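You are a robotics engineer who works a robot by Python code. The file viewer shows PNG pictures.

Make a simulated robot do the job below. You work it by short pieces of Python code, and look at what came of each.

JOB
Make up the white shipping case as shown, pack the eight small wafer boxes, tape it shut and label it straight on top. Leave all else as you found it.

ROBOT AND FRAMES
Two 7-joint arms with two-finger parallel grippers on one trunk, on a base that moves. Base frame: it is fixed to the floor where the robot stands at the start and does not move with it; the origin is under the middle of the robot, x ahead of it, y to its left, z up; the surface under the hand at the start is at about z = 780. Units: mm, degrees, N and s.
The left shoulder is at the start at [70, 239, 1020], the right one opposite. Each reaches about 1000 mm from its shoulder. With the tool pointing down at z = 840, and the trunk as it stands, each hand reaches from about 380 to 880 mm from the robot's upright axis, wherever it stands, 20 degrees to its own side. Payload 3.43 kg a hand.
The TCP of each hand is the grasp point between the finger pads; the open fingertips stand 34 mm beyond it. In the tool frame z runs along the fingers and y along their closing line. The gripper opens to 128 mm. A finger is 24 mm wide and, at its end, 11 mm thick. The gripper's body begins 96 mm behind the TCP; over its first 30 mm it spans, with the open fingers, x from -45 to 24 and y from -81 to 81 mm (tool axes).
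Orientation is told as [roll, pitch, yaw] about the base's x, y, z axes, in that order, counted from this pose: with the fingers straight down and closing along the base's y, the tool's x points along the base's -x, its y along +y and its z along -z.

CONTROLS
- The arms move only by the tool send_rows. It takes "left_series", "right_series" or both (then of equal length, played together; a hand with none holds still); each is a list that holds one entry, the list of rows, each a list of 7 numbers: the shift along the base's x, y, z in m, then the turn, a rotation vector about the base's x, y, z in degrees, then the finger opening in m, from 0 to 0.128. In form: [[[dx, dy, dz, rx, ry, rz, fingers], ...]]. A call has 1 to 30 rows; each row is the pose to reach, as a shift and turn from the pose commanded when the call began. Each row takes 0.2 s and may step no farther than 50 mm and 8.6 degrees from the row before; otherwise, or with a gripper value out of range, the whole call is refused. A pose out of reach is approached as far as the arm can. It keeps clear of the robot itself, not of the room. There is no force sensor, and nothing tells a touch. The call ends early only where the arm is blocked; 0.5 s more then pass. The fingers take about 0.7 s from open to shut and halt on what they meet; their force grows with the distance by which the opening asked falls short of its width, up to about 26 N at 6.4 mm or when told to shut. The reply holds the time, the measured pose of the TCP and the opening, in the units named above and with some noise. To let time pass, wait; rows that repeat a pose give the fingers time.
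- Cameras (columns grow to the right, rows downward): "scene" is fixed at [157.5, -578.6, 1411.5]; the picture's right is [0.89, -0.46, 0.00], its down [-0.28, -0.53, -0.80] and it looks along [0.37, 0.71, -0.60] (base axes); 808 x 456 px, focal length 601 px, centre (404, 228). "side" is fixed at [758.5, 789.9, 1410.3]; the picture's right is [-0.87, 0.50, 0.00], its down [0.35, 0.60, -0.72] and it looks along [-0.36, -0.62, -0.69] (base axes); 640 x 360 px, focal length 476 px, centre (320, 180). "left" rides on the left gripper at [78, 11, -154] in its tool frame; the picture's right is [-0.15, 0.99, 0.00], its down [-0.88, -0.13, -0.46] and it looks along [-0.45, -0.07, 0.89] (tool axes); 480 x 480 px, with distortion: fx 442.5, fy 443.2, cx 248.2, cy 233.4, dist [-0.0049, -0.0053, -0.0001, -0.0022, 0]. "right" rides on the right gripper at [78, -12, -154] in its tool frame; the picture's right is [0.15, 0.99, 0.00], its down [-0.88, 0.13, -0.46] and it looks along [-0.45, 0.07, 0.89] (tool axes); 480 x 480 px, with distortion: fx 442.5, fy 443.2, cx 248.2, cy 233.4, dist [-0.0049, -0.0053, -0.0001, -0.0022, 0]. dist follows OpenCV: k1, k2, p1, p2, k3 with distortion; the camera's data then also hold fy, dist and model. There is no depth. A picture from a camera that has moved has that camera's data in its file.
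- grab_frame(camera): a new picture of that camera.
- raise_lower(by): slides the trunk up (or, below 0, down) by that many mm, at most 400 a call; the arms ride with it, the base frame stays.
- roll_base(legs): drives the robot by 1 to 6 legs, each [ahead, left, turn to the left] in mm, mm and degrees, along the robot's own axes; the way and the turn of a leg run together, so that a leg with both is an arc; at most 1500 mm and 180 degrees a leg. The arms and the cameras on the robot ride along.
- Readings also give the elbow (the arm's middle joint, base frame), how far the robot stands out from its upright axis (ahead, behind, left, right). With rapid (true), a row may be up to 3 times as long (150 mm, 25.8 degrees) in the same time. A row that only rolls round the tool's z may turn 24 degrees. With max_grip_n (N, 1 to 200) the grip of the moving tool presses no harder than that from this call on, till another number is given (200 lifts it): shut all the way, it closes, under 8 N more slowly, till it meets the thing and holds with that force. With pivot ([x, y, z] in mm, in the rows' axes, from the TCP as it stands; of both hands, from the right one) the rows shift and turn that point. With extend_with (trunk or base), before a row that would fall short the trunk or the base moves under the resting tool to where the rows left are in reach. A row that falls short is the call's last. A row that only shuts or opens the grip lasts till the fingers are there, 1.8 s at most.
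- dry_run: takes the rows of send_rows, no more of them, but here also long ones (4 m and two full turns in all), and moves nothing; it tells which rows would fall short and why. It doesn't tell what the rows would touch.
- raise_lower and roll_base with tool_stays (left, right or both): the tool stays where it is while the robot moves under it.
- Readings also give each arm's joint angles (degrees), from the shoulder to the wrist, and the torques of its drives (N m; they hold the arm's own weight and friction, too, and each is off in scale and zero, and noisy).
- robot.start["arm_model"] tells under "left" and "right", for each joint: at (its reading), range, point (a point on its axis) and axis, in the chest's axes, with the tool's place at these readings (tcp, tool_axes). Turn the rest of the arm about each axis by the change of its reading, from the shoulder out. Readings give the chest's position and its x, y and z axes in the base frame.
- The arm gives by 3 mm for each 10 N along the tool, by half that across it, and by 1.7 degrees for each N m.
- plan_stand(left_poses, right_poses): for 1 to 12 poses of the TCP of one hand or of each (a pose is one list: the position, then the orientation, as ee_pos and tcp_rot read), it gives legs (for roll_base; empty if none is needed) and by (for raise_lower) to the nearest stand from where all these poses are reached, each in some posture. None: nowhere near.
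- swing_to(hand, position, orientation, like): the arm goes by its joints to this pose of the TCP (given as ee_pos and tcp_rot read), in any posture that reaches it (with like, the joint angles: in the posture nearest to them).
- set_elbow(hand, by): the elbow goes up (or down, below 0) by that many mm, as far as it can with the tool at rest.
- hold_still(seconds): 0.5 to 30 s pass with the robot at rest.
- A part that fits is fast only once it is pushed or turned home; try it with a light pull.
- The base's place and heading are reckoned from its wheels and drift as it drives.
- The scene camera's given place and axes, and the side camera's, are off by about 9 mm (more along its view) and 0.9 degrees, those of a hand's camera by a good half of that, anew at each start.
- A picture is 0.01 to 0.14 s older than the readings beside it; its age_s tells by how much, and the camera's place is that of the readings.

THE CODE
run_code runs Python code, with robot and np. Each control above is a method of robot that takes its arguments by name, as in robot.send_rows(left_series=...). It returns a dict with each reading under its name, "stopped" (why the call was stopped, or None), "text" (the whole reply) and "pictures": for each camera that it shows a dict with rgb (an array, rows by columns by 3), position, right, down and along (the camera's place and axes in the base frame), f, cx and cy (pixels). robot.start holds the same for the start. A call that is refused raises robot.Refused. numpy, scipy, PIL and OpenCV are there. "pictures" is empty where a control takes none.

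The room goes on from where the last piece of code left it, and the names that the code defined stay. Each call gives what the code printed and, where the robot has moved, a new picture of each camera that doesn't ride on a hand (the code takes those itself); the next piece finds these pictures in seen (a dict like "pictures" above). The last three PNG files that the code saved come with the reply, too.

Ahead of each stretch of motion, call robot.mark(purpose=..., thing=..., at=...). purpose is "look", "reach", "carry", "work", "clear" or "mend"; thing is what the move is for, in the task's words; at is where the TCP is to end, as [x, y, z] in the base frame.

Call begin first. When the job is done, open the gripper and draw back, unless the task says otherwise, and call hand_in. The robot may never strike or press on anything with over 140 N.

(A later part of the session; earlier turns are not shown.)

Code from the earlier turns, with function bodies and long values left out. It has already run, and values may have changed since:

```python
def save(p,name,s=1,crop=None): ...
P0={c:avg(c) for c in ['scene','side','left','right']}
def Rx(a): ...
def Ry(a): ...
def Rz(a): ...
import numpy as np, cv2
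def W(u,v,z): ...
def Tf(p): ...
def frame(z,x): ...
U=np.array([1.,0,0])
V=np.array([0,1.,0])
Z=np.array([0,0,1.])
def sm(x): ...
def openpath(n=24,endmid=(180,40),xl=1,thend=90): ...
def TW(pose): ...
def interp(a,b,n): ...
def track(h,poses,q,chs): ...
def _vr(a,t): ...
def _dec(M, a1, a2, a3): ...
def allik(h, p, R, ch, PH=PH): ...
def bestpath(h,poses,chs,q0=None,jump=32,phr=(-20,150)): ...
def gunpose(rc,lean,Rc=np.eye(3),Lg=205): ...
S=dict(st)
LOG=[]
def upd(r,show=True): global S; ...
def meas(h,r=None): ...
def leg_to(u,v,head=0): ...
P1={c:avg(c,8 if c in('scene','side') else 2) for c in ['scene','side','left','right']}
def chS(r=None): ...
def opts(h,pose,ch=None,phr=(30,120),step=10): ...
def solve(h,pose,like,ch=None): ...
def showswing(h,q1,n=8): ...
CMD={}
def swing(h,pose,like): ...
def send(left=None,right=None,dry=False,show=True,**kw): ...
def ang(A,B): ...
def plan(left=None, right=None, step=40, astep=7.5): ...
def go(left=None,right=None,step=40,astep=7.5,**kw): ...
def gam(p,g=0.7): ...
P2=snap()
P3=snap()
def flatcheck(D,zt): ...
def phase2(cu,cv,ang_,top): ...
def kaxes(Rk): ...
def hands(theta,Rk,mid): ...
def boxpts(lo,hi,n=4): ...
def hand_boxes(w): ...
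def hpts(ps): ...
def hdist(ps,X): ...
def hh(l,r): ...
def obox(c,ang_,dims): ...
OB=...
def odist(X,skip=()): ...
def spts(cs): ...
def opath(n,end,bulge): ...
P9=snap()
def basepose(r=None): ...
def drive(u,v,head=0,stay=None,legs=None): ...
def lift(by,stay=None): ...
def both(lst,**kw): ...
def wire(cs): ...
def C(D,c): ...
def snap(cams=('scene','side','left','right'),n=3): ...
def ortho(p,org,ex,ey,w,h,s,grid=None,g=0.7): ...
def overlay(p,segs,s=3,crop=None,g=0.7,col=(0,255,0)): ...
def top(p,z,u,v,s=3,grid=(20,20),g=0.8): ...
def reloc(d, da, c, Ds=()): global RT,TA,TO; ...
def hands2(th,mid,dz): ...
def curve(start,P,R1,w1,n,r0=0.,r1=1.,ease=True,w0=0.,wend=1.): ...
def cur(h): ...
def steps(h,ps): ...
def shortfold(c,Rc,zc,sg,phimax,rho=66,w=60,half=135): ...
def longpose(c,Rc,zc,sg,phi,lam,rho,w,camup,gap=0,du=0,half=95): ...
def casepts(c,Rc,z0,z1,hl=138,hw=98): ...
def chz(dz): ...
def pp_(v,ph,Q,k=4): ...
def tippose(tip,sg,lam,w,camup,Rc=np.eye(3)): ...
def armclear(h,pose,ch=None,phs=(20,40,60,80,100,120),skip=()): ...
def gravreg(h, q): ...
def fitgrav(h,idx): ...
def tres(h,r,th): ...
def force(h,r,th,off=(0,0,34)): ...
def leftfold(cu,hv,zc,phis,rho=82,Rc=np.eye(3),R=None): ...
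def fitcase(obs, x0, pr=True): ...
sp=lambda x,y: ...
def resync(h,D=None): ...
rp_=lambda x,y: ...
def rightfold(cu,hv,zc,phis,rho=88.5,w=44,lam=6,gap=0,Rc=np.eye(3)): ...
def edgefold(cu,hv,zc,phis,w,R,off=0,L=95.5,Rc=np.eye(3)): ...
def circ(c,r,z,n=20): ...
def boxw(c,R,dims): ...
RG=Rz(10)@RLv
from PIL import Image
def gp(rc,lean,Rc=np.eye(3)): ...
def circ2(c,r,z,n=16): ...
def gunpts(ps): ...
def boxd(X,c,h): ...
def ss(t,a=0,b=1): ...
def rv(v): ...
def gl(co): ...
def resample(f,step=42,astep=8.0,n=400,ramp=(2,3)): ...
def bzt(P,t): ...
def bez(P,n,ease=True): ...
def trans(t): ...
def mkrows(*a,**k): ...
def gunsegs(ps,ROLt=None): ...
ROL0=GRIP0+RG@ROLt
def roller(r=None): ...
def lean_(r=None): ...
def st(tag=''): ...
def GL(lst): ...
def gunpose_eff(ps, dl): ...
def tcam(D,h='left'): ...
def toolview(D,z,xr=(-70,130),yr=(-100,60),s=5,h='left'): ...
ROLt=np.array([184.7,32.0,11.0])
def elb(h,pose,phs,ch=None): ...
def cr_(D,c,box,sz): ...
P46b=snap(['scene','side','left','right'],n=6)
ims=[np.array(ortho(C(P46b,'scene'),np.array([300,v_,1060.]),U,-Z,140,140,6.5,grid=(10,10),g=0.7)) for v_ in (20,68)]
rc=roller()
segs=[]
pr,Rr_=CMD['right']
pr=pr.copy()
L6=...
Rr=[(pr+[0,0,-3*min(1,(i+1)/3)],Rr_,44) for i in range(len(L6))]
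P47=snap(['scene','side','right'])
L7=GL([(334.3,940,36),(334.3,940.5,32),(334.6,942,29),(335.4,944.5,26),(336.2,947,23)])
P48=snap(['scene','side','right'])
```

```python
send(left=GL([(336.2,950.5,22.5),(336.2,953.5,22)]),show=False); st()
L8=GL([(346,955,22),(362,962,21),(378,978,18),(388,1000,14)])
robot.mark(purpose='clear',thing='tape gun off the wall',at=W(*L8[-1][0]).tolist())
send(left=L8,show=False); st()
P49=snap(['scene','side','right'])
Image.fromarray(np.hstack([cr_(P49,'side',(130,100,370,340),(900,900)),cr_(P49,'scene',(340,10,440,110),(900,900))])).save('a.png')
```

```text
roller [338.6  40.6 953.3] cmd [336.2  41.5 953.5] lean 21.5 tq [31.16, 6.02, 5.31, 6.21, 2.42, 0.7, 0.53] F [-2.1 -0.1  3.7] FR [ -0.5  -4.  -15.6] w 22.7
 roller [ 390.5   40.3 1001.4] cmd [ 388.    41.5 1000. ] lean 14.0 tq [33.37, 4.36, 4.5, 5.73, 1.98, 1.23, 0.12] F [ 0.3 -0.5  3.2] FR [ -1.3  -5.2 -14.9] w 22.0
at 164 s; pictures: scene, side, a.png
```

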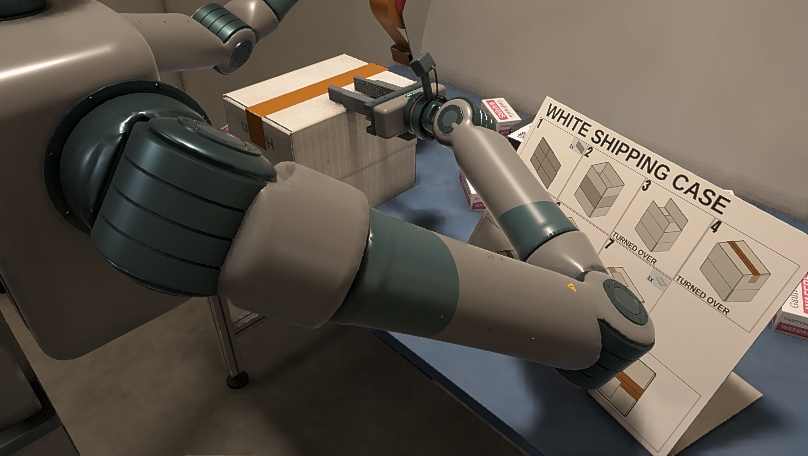

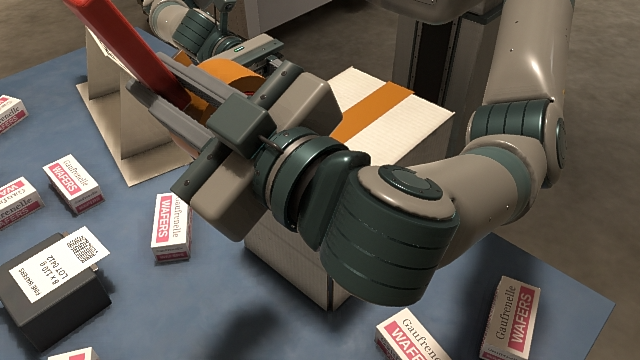

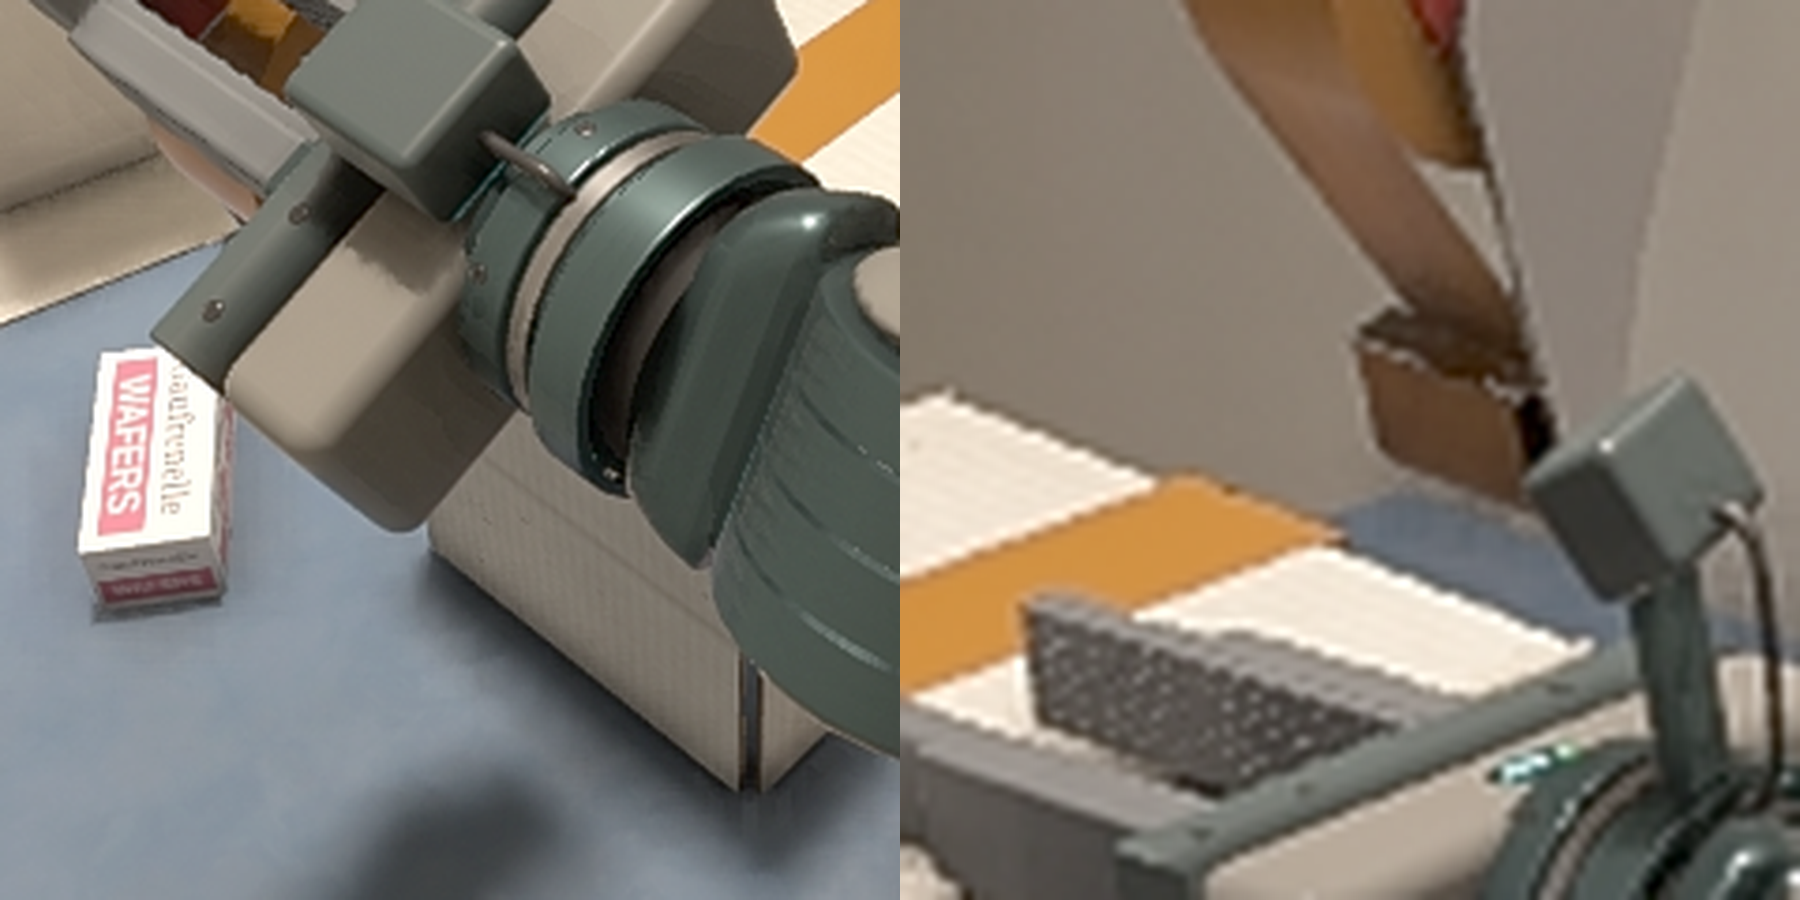

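```python
Image.fromarray(np.vstack([np.hstack([cr_(D,c,(0,0,480,480),(480,480)) for D,c in ((P0,'left'),(P0,'right'),(P1,'left'),(P1,'right'))]),np.hstack([cr_(D,c,(0,0,480,480),(480,480)) for D,c in ((P2,'left'),(P2,'right'),(P3,'left'),(P3,'right'))])])).save('a.png')
Image.fromarray(np.vstack([cr_(P0,'scene',(0,0,808,456),(1414,798)),cr_(P2,'scene',(0,0,808,456),(1414,798))])).save('b.png')
Image.fromarray(np.vstack([cr_(P0,'side',(0,0,640,360),(1280,720)),cr_(P9,'side',(0,0,640,360),(1280,720))])).save('c.png')
print([ (round(r['t']),r['robot x, y, heading'],r['stands out']) for r in LOG if isinstance(r,dict) and 'stands out' in r][::6])
```

```text
[(4, [-6.4, -1.2, -0.3], [677.0, 299.0, 727.0, 334.0]), (25, [-229.1, 66.2, 17.5], [572.0, 299.0, 477.0, 502.0]), (45, [32.7, 6.1, 17.1], [625.0, 299.0, 637.0, 303.0]), (61, [32.7, 6.1, 17.1], [696.0, 299.0, 555.0, 306.0]), (87, [32.7, 6.1, 17.1], [588.0, 299.0, 650.0, 529.0]), (106, [32.7, 6.1, 17.1], [601.0, 299.0, 603.0, 473.0]), (116, [32.7, 6.1, 17.1], [600.0, 299.0, 583.0, 437.0]), (126, [32.7, 6.1, 17.1], [836.0, 299.0, 509.0, 421.0]), (142, [32.7, 6.1, 17.1], [587.0, 299.0, 588.0, 417.0]), (156, [32.7, 6.1, 17.1], [818.0, 299.0, 505.0, 499.0])]
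at 164 s; pictures: a.png, b.png, c.png
```

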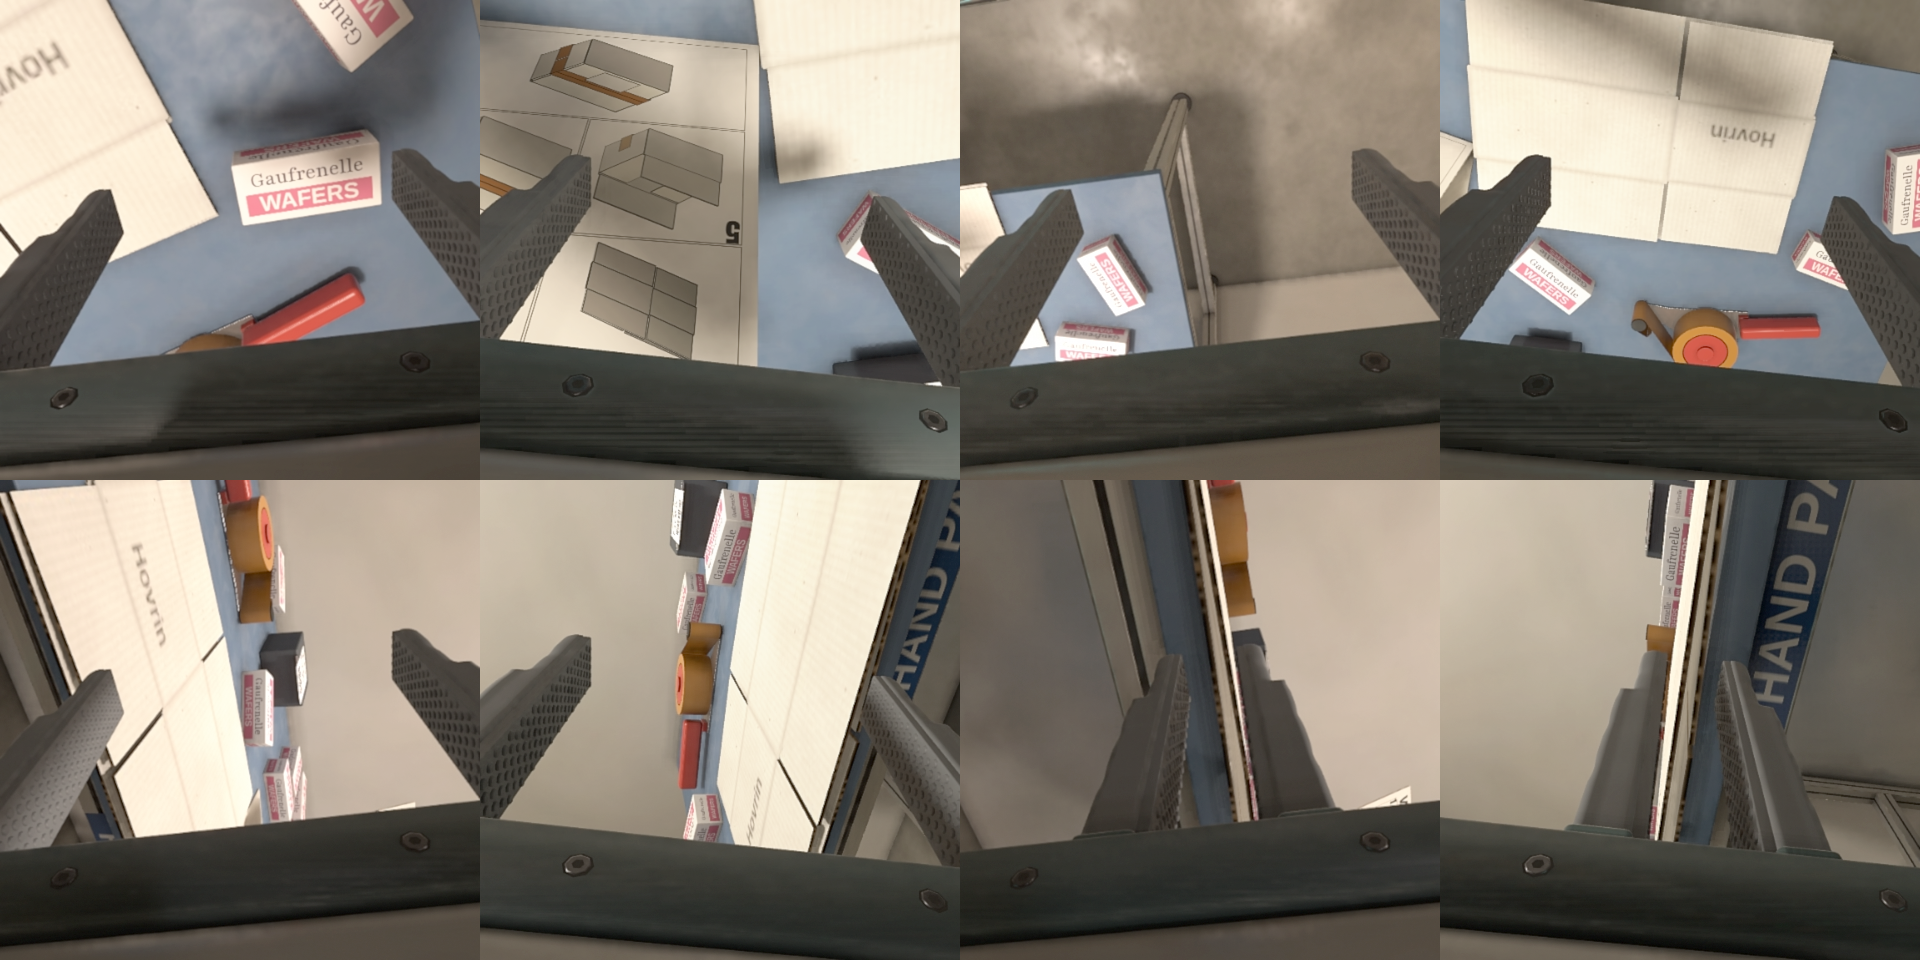

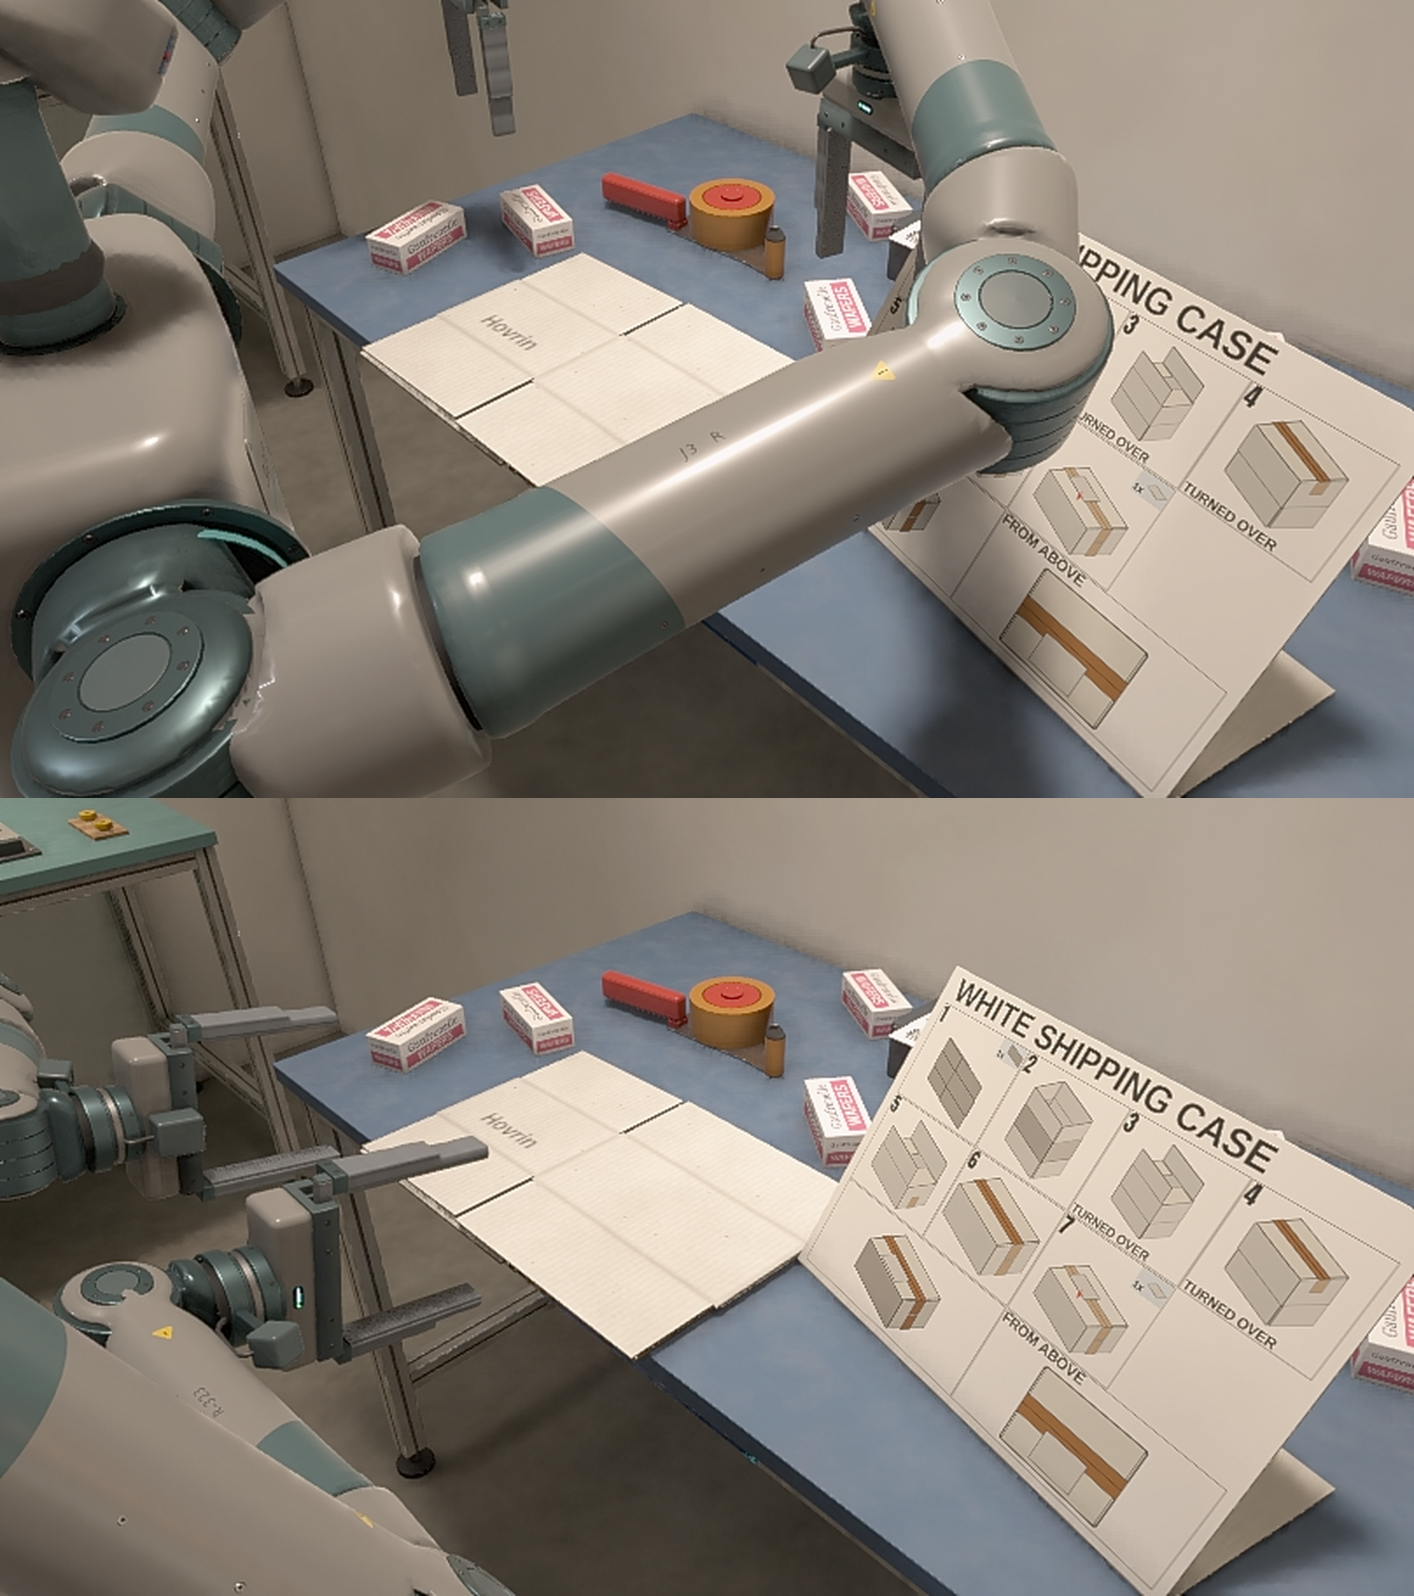

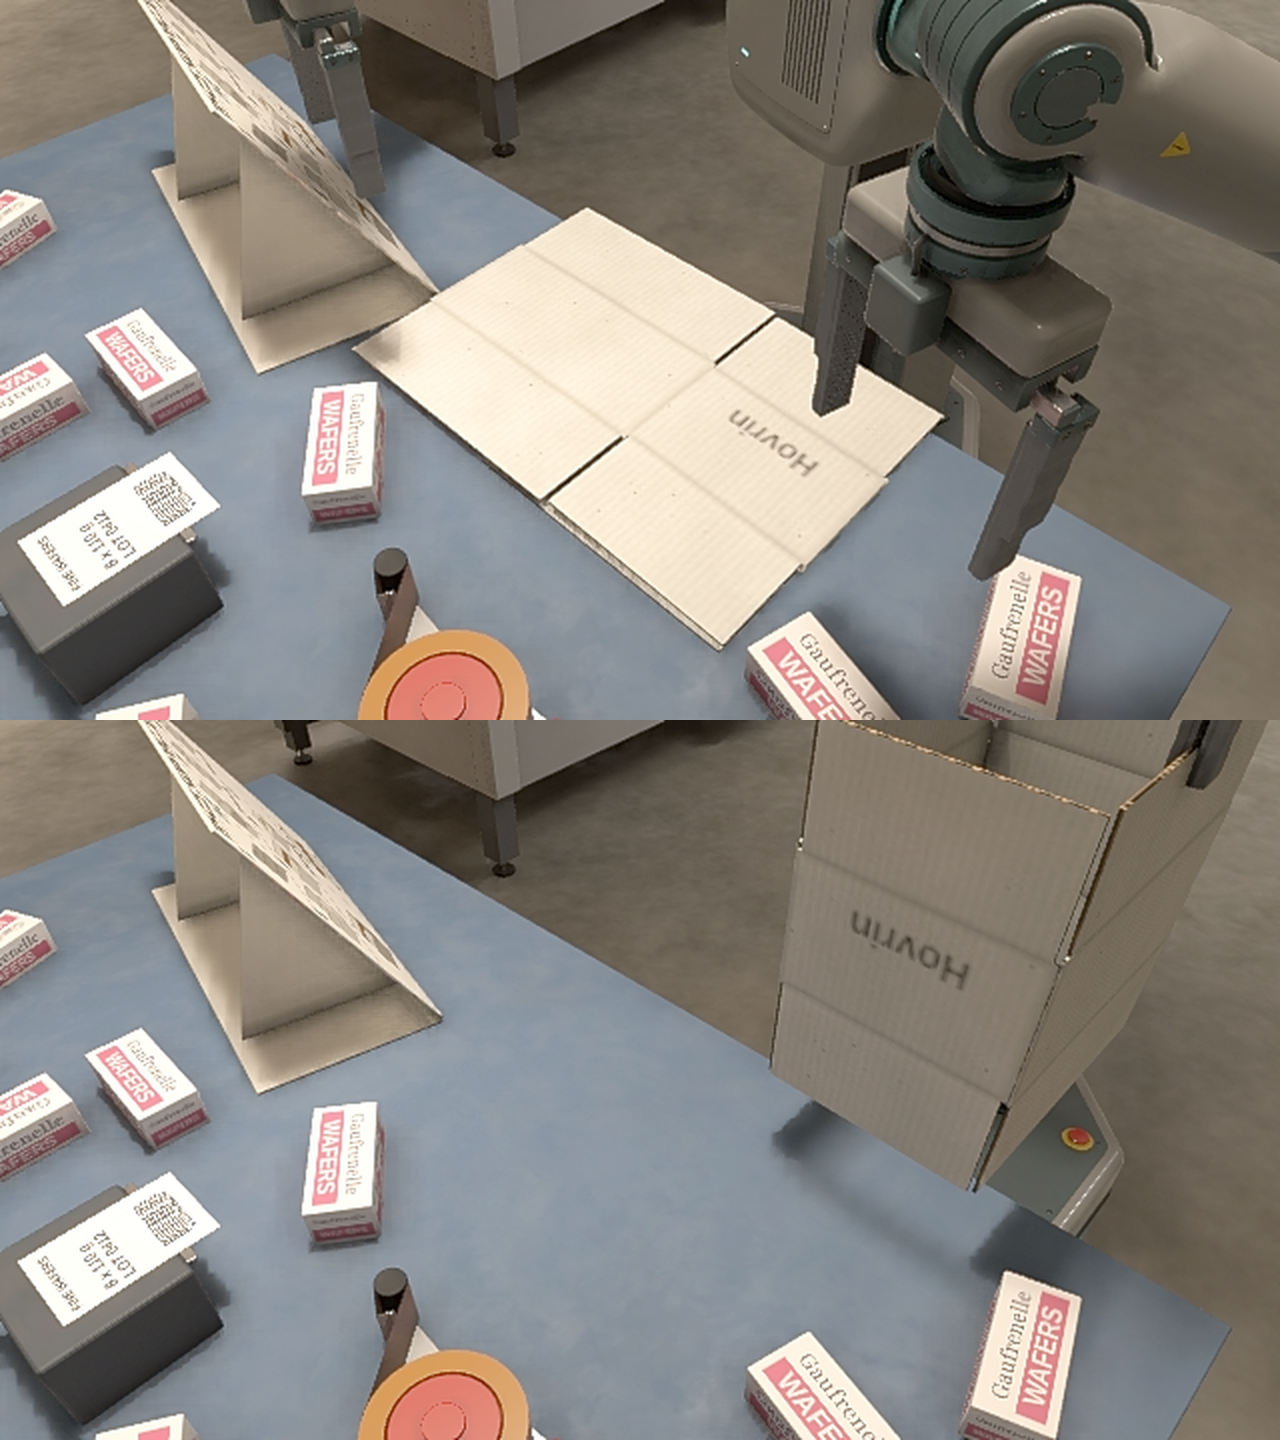

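```python
robot.mark(purpose='clear',thing='case',at=W(*(CMD['right'][0]+[0,0,100])).tolist())
lift(100)
P50=snap(['scene','side','left','right'])
Image.fromarray(np.hstack([cr_(P50,'side',(180,40,480,340),(900,900)),cr_(P50,'right',(0,0,480,480),(900,900))])).save('a.png')
print(CMD['left'][0],CMD['right'][0])
```

```text
left meas-cmd [ 3.8 -0.3 -0.4] 0.3
right meas-cmd [ 1.5  0.  -1.3] 0.3
t 166.1 stopped: None | base [32.7, 6.1, 17.1] chest z 1274.0
  left T [ 437.7   52.2 1281.3] z [0.0, -1.0, 0.0] x [-0.41, -0.0, -0.91] w 22.0 q [ 67  25 -16  55 120 -92 -38]
  right T [ 202.2  -38.3 1104.9] z [-0.0, 0.99, -0.1] x [0.0, 0.1, 0.99] w 43.7 q [ 54  29 -64 113 102 -28 142]
[ 433.9   52.5 1281.7] [ 200.7  -38.4 1106.2]
at 166 s; pictures: scene, side, a.png
```

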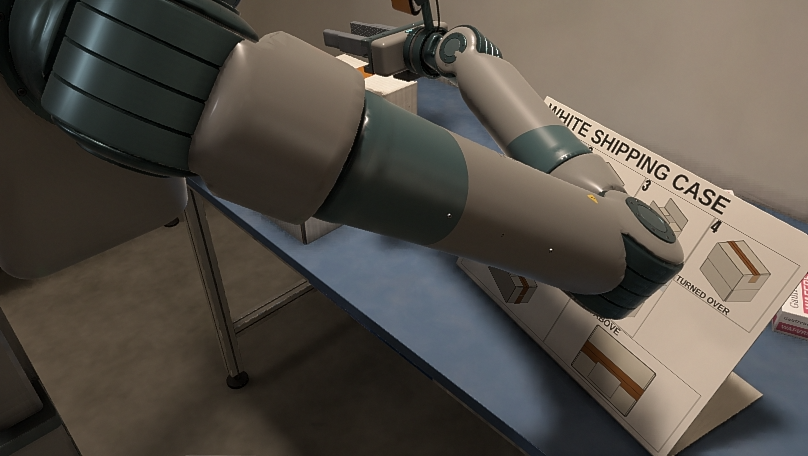

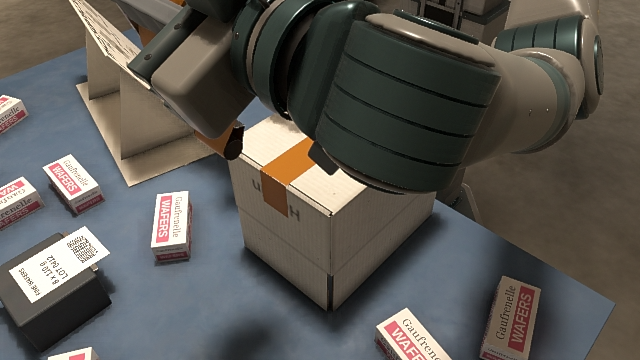

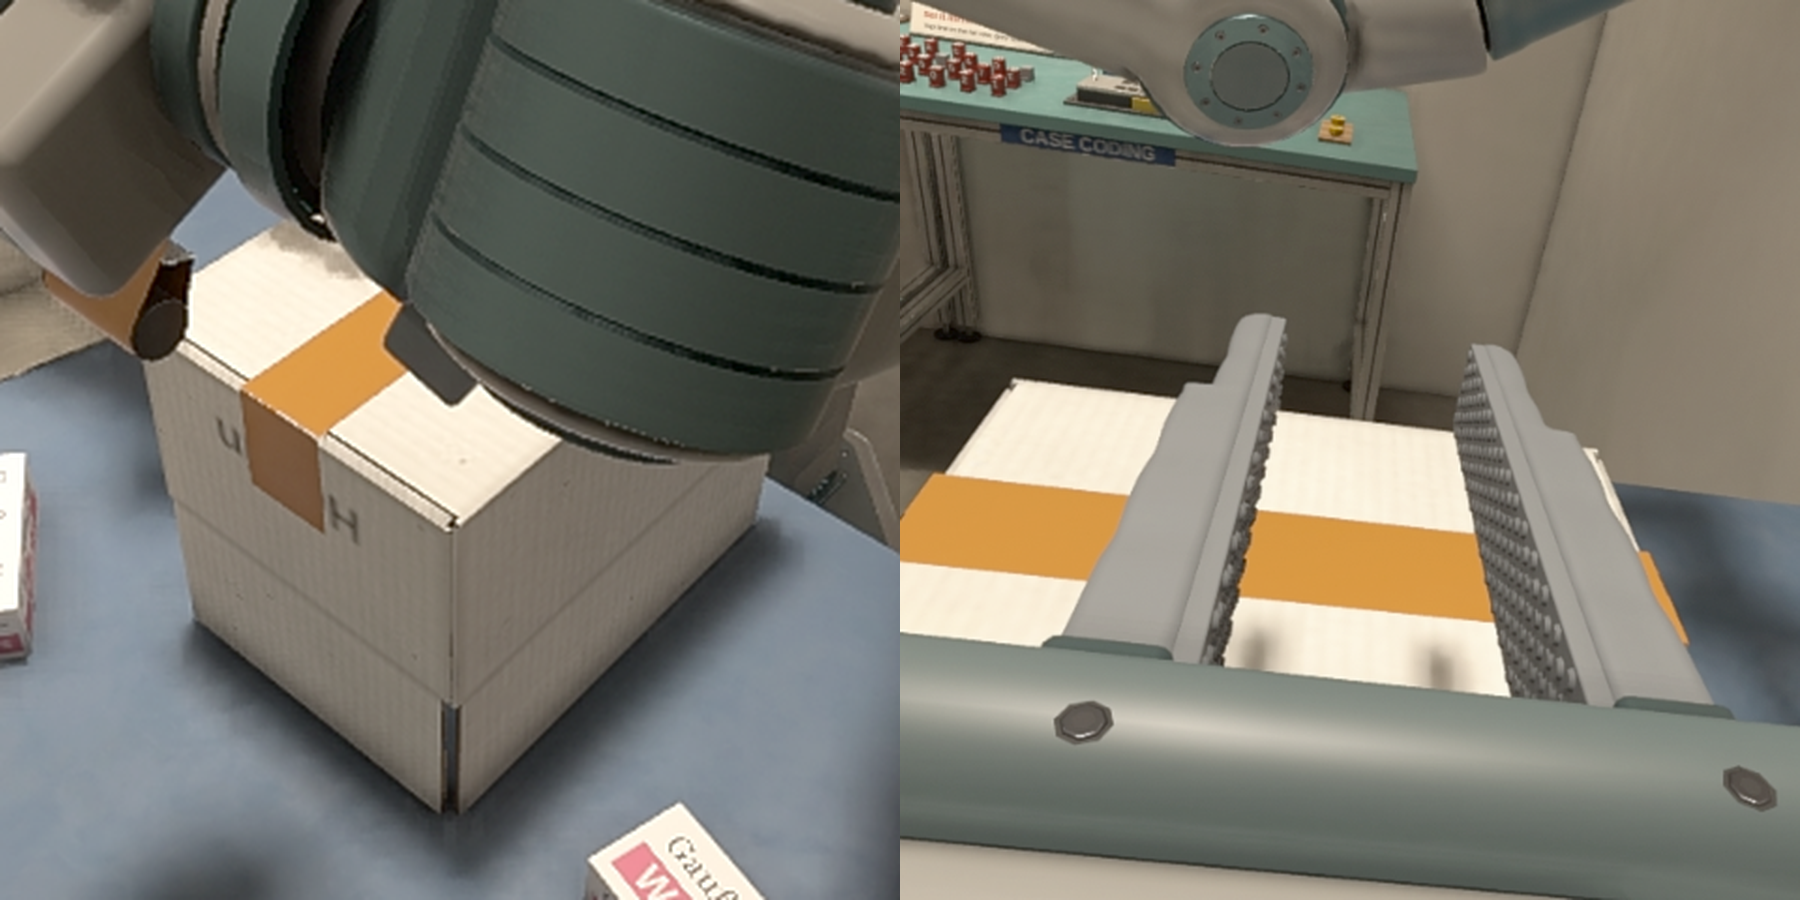

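```python
a=np.array(ortho(C(P50,'side'),np.array([329,-70,1020.]),V,-Z,230,160,3.5,grid=(20,10),g=0.7))
b=np.array(ortho(C(P49,'scene'),np.array([45,150,1020.]),-V,-Z,230,160,3.5,grid=(20,10),g=0.7))
Image.fromarray(np.hstack([a,b])).save('a.png')
Image.fromarray(toolview(P50,-10)).save('b.png')
GH=(ROL0-RG@ROLt,RG); print(GH[0])
c0=CMD['left'][0].copy()
def back(t):
    al=1-np.clip(t/0.80,0,1); be=1-np.clip(t/0.72,0,1); la=1-np.clip(t/0.5,0,1)
    Rg=Ry(14*la)@Rx(-90*be)@Rz(-180*al)
    return (bzt([c0,(420,140,1270),(430,215,1230),(446,185,1130),GH[0]+[2,0,70]],t),Rg@RG)
TP=resample(back,step=46,astep=8.4,ramp=(1,1)); print(len(TP))
CB=(np.array([189,40,890]),np.array([138,98,110])); ph_=meas('right')
for ps in TP[::2]+TP[-1:]:
    X=gunpts(ps); print(ps[0],'roller',ps[0]+ps[1]@ROLt,'case',round(boxd(X,*CB).min()),round(boxd(hpts((ps[0],ps[1],22)),*CB).min()),'rh',round(np.min(hdist((ph_[0],ph_[1],44),X))))
r=bestpath('left',[TW(p) for p in TP+[GH]],chS(),q0=np.array(S['left_joint angles']))
pp_(*r,k=3) if r[0]>-90 else print(r)
wr=GH[0]+181*Z
for ph in (20,30,40,50,60,70,80):
    e=elb('left',GH,(ph,))[0]; X=np.array([e+(wr-e)*t for t in np.linspace(0,1,15)]); print(ph,e,boxd(X,*CB).min())
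```

```text
[441.2 175.5 821.2]
28
[ 433.    58.7 1280.9] roller [ 376.    54.9 1102. ] case 104 201 rh 127
[ 430.    82.6 1276.2] roller [ 332.1  105.6 1117.6] case 104 231 rh 118
[ 428.4  104.9 1269.5] roller [ 295.6  146.1 1143.3] case 125 256 rh 134
[ 427.8  124.9 1260.4] roller [ 267.8  170.9 1173.6] case 151 242 rh 157
[ 428.1  142.2 1248.8] roller [ 249.7  177.2 1202.1] case 177 229 rh 172
[ 429.2  156.6 1234.4] roller [ 242.   165.7 1222.4] case 194 215 rh 171
[ 430.7  168.  1217. ] roller [ 245.5  140.  1229.3] case 189 200 rh 155
[ 432.6  176.4 1196.2] roller [ 260.4  105.6 1220.2] case 173 184 rh 125
[ 434.7  181.9 1172.7] roller [ 286.4   70.  1199.9] case 154 166 rh 97
[ 436.8  185.1 1145.3] roller [ 321.8   37.8 1163. ] case 129 146 rh 88
[ 438.9  186.2 1113.5] roller [ 364.4   13.8 1111.9] case 88 125 rh 120
[ 440.9  185.4 1073.6] roller [ 415.7   -0.4 1062.6] case 84 106 rh 168
[ 443.   181.6 1004.1] roller [443.5  -5.8 993.1] case 104 93 rh 204
[443.4 176.5 913.8] roller [444.  -10.9 902.8] case 104 42 rh 241
[443.2 175.5 891.2] roller [443.8 -11.9 880.2] case 104 41 rh 255
   margin 15 [55, 55, 65, 80, 80, 80, 80, 80, 80, 80]
     [ 75  36 -48  53 145 -83 -45]
     [ 82  36 -51  46 136 -95 -23]
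     [  90   36  -64   41  133 -100   -6]
     [ 98  37 -83  41 134 -99  10]
     [ 98  38 -82  45 122 -98  33]
     [ 97  38 -82  52 109 -97  58]
     [ 94  36 -80  56  97 -98  83]
     [ 90  34 -79  60  84 -99 109]
     [ 82  34 -78  59  80 -93 125]
     [ 73  31 -77  54  75 -85 122]
     [ 68  28 -76  47  73 -79 119]
20 [ 103.4  171.7 1043. ] 39.868059856769534
30 [ 103.5  191.  1051.6] 47.404875898543885
40 [ 104.8  208.6 1063.2] 54.03602322562753
50 [ 107.2  223.9 1077.5] 59.611294824780266
60 [ 110.7  236.6 1094. ] 64.98093684858371
70 [ 115.2  246.1 1112.3] 70.04720466813741
80 [ 120.5  252.3 1131.7] 74.73276291539942
at 166 s; pictures: a.png, b.png
```

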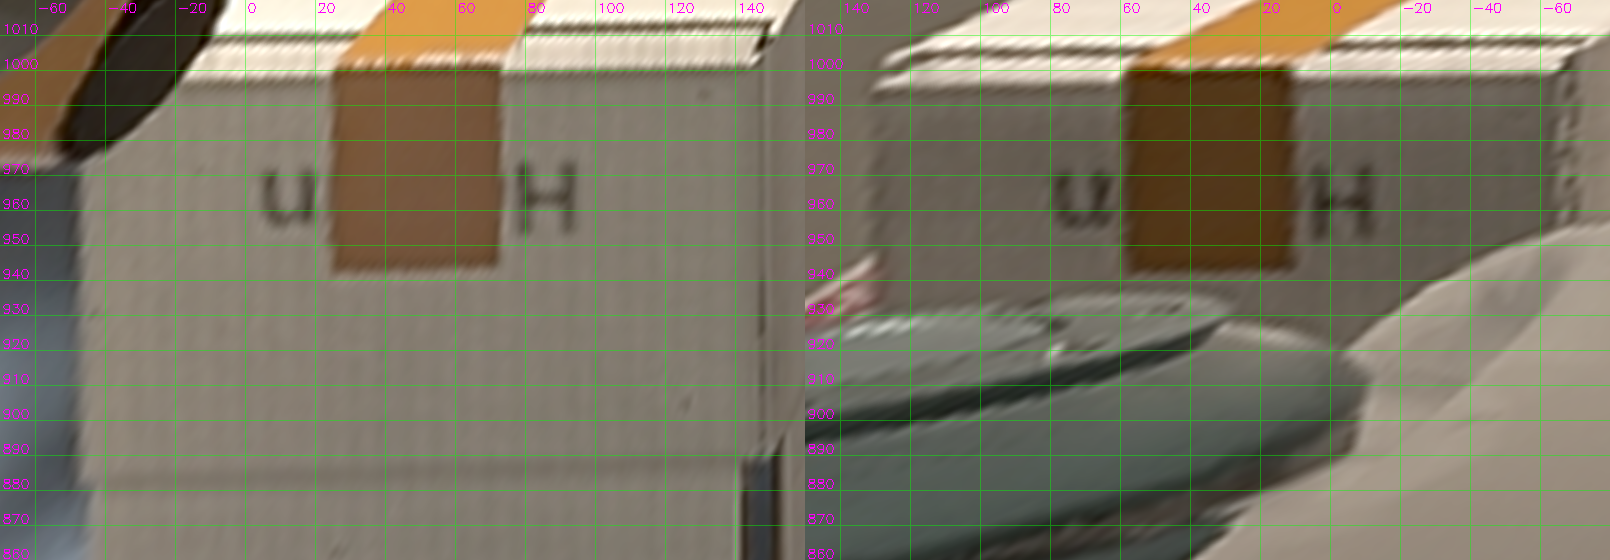

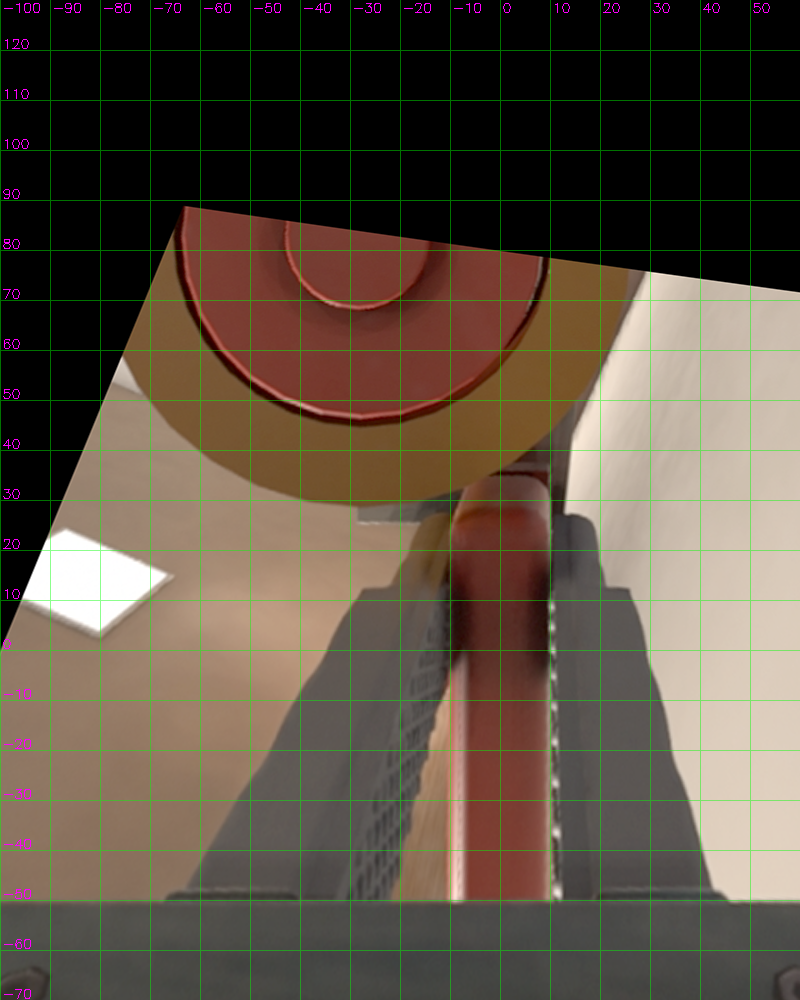

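```python
print(OB['card'],OB['b1'],OB['b2'],OB['b3'],OB['disp'])
def paddle(G,Rc,sg,rho,hw,w=100):
    # G: case grip-axis centre, Rc: case rotation, sg=+1 left wall / -1 right wall, rho: rock (deg, + = pitched toward case -Z)
    z=-sg*V*np.cos(np.radians(rho))-Z*np.sin(np.radians(rho)); x=-sg*V*np.sin(np.radians(rho))+Z*np.cos(np.radians(rho))
    e=np.sign(rho) if abs(rho)>1e-6 else 0
    p=sg*hw*V+12*e*Z-34*z-12*e*x
    return (np.array(G)+Rc@p,Rc@frame(z,x),w)
def flip(t,G0_=(189,42,910),G1_=(195,42,871.5),hw=93,rho0=15,rho1=25,H=992):
    # t 0..1
    ro=180*ss(t,0.0,1.0)*0.5+180*np.clip((t-0.10)/0.80,0,1)*0.5
    ro=180*np.clip((t-0.12)/0.76,0,1)
    up=ss(t,0,0.24); dn=ss(t,0.72,1.0)
    G=np.array(G0_,float)+(np.array(G1_)-G0_)*ss(t,0.1,0.9); G[2]=G0_[2]+(H-G0_[2])*up-(H-G1_[2])*dn
    c=np.cos(np.radians(ro)); rho=rho0*c if c>0 else rho1*c
    Rc=Ry(-ro)
    return paddle(G,Rc,1,rho,hw),paddle(G,Rc,-1,rho,hw),G,Rc
FP=[flip(t) for t in np.linspace(0,1,31)]
cpts=np.array([[a,b,c] for a in(-139,139) for b in(-98,98) for c in(90,-130)])
print([round((f[2]+cpts@f[3].T)[:,2].min()) for f in FP])
for h,i in (('left',0),('right',1)):
    r=bestpath(h,[TW(f[i][:2]) for f in FP],chS(),q0=None if h=='left' else None); print(h); pp_(*r,k=5)
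for f in FP[::5]:
    print([ (armclear(h,f[i],phs=(20,40,60,80),skip=('case',))) for h,i in (('right',1),)], [odist(hpts(f[i]),skip=('case',)) for i in (0,1)])
```

```text
(array([ 234.1, -490.6,  913.2]), array([[-0.2,  0.5, -0.9],
       [-1. , -0.1,  0.2],
       [ 0. ,  0.9,  0.5]]), array([210.1, 149.9,   3. ])) (array([167., 345., 801.]), array([[ 1. , -0.2,  0. ],
       [ 0.2,  1. ,  0. ],
       [ 0. ,  0. ,  1. ]]), array([58. , 27. , 20.5])) (array([301., 275., 801.]), array([[ 0.3, -1. ,  0. ],
       [ 1. ,  0.3,  0. ],
       [ 0. ,  0. ,  1. ]]), array([58. , 27. , 20.5])) (array([ 391., -154.,  801.]), array([[ 0.6, -0.8,  0. ],
       [ 0.8,  0.6,  0. ],
       [ 0. ,  0. ,  1. ]]), array([58. , 27. , 20.5])) (array([ 600., -130.,  825.]), array([[1., 0., 0.],
       [0., 1., 0.],
       [0., 0., 1.]]), array([65., 60., 45.]))
[780, 784, 795, 811, 820, 819, 818, 813, 806, 802, 802, 806, 812, 823, 836, 853, 842, 834, 829, 826, 827, 832, 838, 840, 838, 834, 830, 817, 799, 786, 782]
left
   margin 15 [55, 55, 55, 55, 55, 55, 55]
     [ 13  46  -9  84 122 -89  93]
     [ 11  49  -5  93 125 -85  90]
     [  7  48  -1  94 131 -80  49]
     [ 14  47  -8  84 137 -88   3]
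     [  27   48  -18   79  131 -100  -34]
     [ 20  49 -12  89 118 -92 -68]
     [ 14  46 -10  86 112 -88 -85]
     [ 14  46 -10  86 112 -88 -85]
right
   margin 15 [-5, -5, -5, -5, 10, 10, 10]
     [ 12  -6  -7 103  69 -92 116]
     [ 14  -6  -7 112  68 -92 115]
     [ 10  -6  -7 113  73 -83  74]
     [ 13  -6  -6 104  83 -86  27]
     [ 25   3 -16  98  88 -90  -7]
     [ 22   3 -18 106  72 -91 -39]
     [ 16   4 -19 102  67 -83 -58]
     [ 16   4 -19 102  67 -83 -58]
[[(20, 'card', 34, 33), (40, 'card', 34, 41), (60, 'card', 34, 41), (80, 'card', 34, 41)]] [('b2', 79), ('card', 31)]
[[(20, 'card', 75, 32), (40, 'card', 75, 32), (60, 'card', 75, 32), (80, 'card', 75, 32)]] [('b1', 130), ('card', 65)]
[[(20, 'card', 82, 30), (40, 'card', 82, 30), (60, 'card', 82, 30), (80, 'card', 82, 30)]] [('b1', 97), ('card', 90)]
[[(20, 'card', 36, 33), (40, 'card', 36, 40), (60, 'card', 36, 36), (80, 'card', 36, 13)]] [('b1', 89), ('card', 27)]
[[(20, 'card', 10, 31), (40, 'card', 10, 43), (60, 'card', 10, 42), (80, 'card', 10, 27)]] [('b1', 108), ('card', 2)]
[[(20, 'card', 52, 32), (40, 'card', 52, 38), (60, 'card', 52, 38), (80, 'card', 52, 38)]] [('b1', 92), ('card', 48)]
[[(20, 'card', 35, 32), (40, 'card', 35, 41), (60, 'card', 35, 41), (80, 'card', 35, 41)]] [('b1', 22), ('card', 11)]
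at 166 s; pictures: none, as the robot has not moved
```

```python
pg=paddle((189,42,910),np.eye(3),-1,15,98+30)
Rr=curve((CMD['right'][0],CMD['right'][1],44),[(198,-150,1120),(185,-160,990),pg[0]],pg[1],100,14)
Rr=Rr+[Rr[-1]]*(len(TP)-len(Rr))
print([ (round(boxd(hpts(p),*CB).min()),odist(hpts(p),skip=('case',))) for p in Rr[:15]])
L=[(p,R,0) for p,R in TP]
d=send(left=L,right=Rr,dry=True)
```

```text
[(91, ('card', 98)), (91, ('card', 97)), (88, ('card', 95)), (81, ('card', 87)), (71, ('card', 76)), (61, ('card', 67)), (54, ('card', 58)), (51, ('card', 47)), (48, ('card', 38)), (46, ('card', 30)), (42, ('card', 23)), (37, ('card', 17)), (32, ('card', 12)), (28, ('card', 9)), (28, ('card', 9))]
every row is in reach
at 166 s; pictures: scene, side
```

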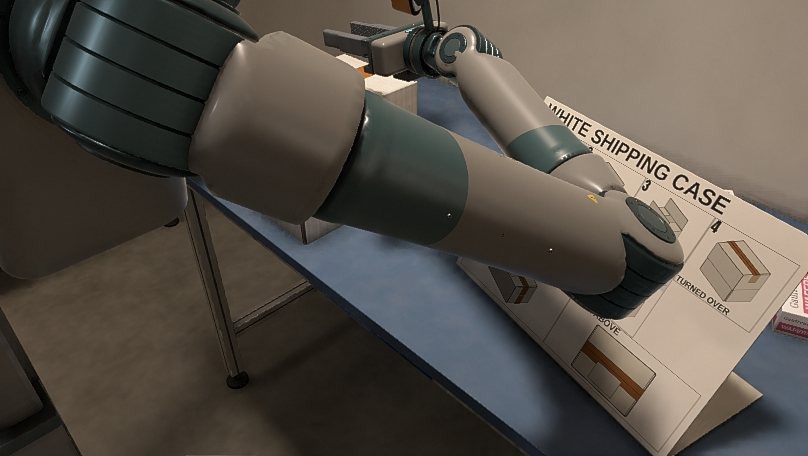

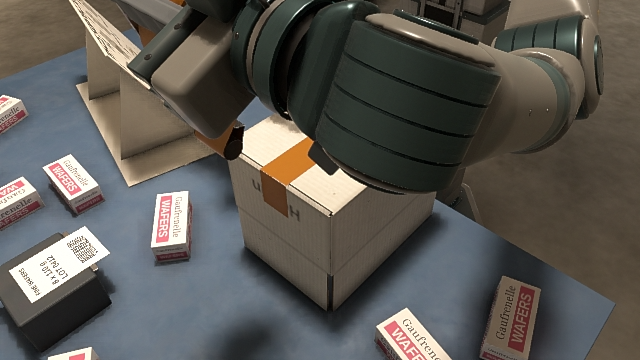

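```python
pg=paddle((175,42,912),np.eye(3),-1,22,98+26)
Rr=curve((CMD['right'][0],CMD['right'][1],44),[(190,-145,1120),(172,-150,990),pg[0]],pg[1],100,14)
Rr=Rr+[Rr[-1]]*(len(TP)-len(Rr))
print([ (round(boxd(hpts(p),*CB).min()),odist(hpts(p),skip=('case',))[1]) for p in Rr[:14]], armclear('right',Rr[-1],phs=(0,20,40,60),skip=('case',)))
robot.mark(purpose='carry',thing='tape gun back to its place',at=W(*TP[-1][0]).tolist())
send(left=L,right=Rr)
e=Tf(np.array(S['left_elbow'])); print('elbows',e,Tf(np.array(S['right_elbow'])),elb('left',CMD['left'],(40,50,60,70,80)))
P51=snap()
Image.fromarray(np.hstack([cr_(P51,'left',(0,0,480,480),(800,800)),cr_(P51,'right',(0,0,480,480),(800,800))])).save('a.png')
```

```text
[(91, 99), (91, 100), (87, 101), (80, 94), (69, 86), (58, 79), (49, 72), (46, 64), (41, 56), (40, 50), (37, 45), (32, 41), (28, 37), (24, 35)] [(0, 'card', 59, 19), (20, 'card', 59, 34), (40, 'card', 59, 34), (60, 'card', 59, 34)]
!! off left [2.1 3.5 2.1] 0.8
t 172.4 stopped: None | base [32.7, 6.1, 17.1] chest z 1273.7
  left T [445.4 179.  893.3] z [-0.01, -0.0, -1.0] x [0.17, -0.99, 0.0] w 22.0 q [ 68  29 -64  54  66 -91 120]
  right T [ 174.1 -118.9  924.1] z [0.0, 0.93, -0.37] x [0.0, 0.37, 0.93] w 99.6 q [ 44  38 -70 110  98 -33 131]
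elbows [ 115.5  264.4 1141.6] [   5.  -634.4 1027.3] [array([ 111.1,  222.9, 1085.3]), array([ 112.3,  240.5, 1102.3]), array([ 114.6,  255. , 1122.1]), array([ 117.8,  265.8, 1143.9]), array([ 121.8,  272.7, 1167.1])]
at 172 s; pictures: scene, side, a.png
```

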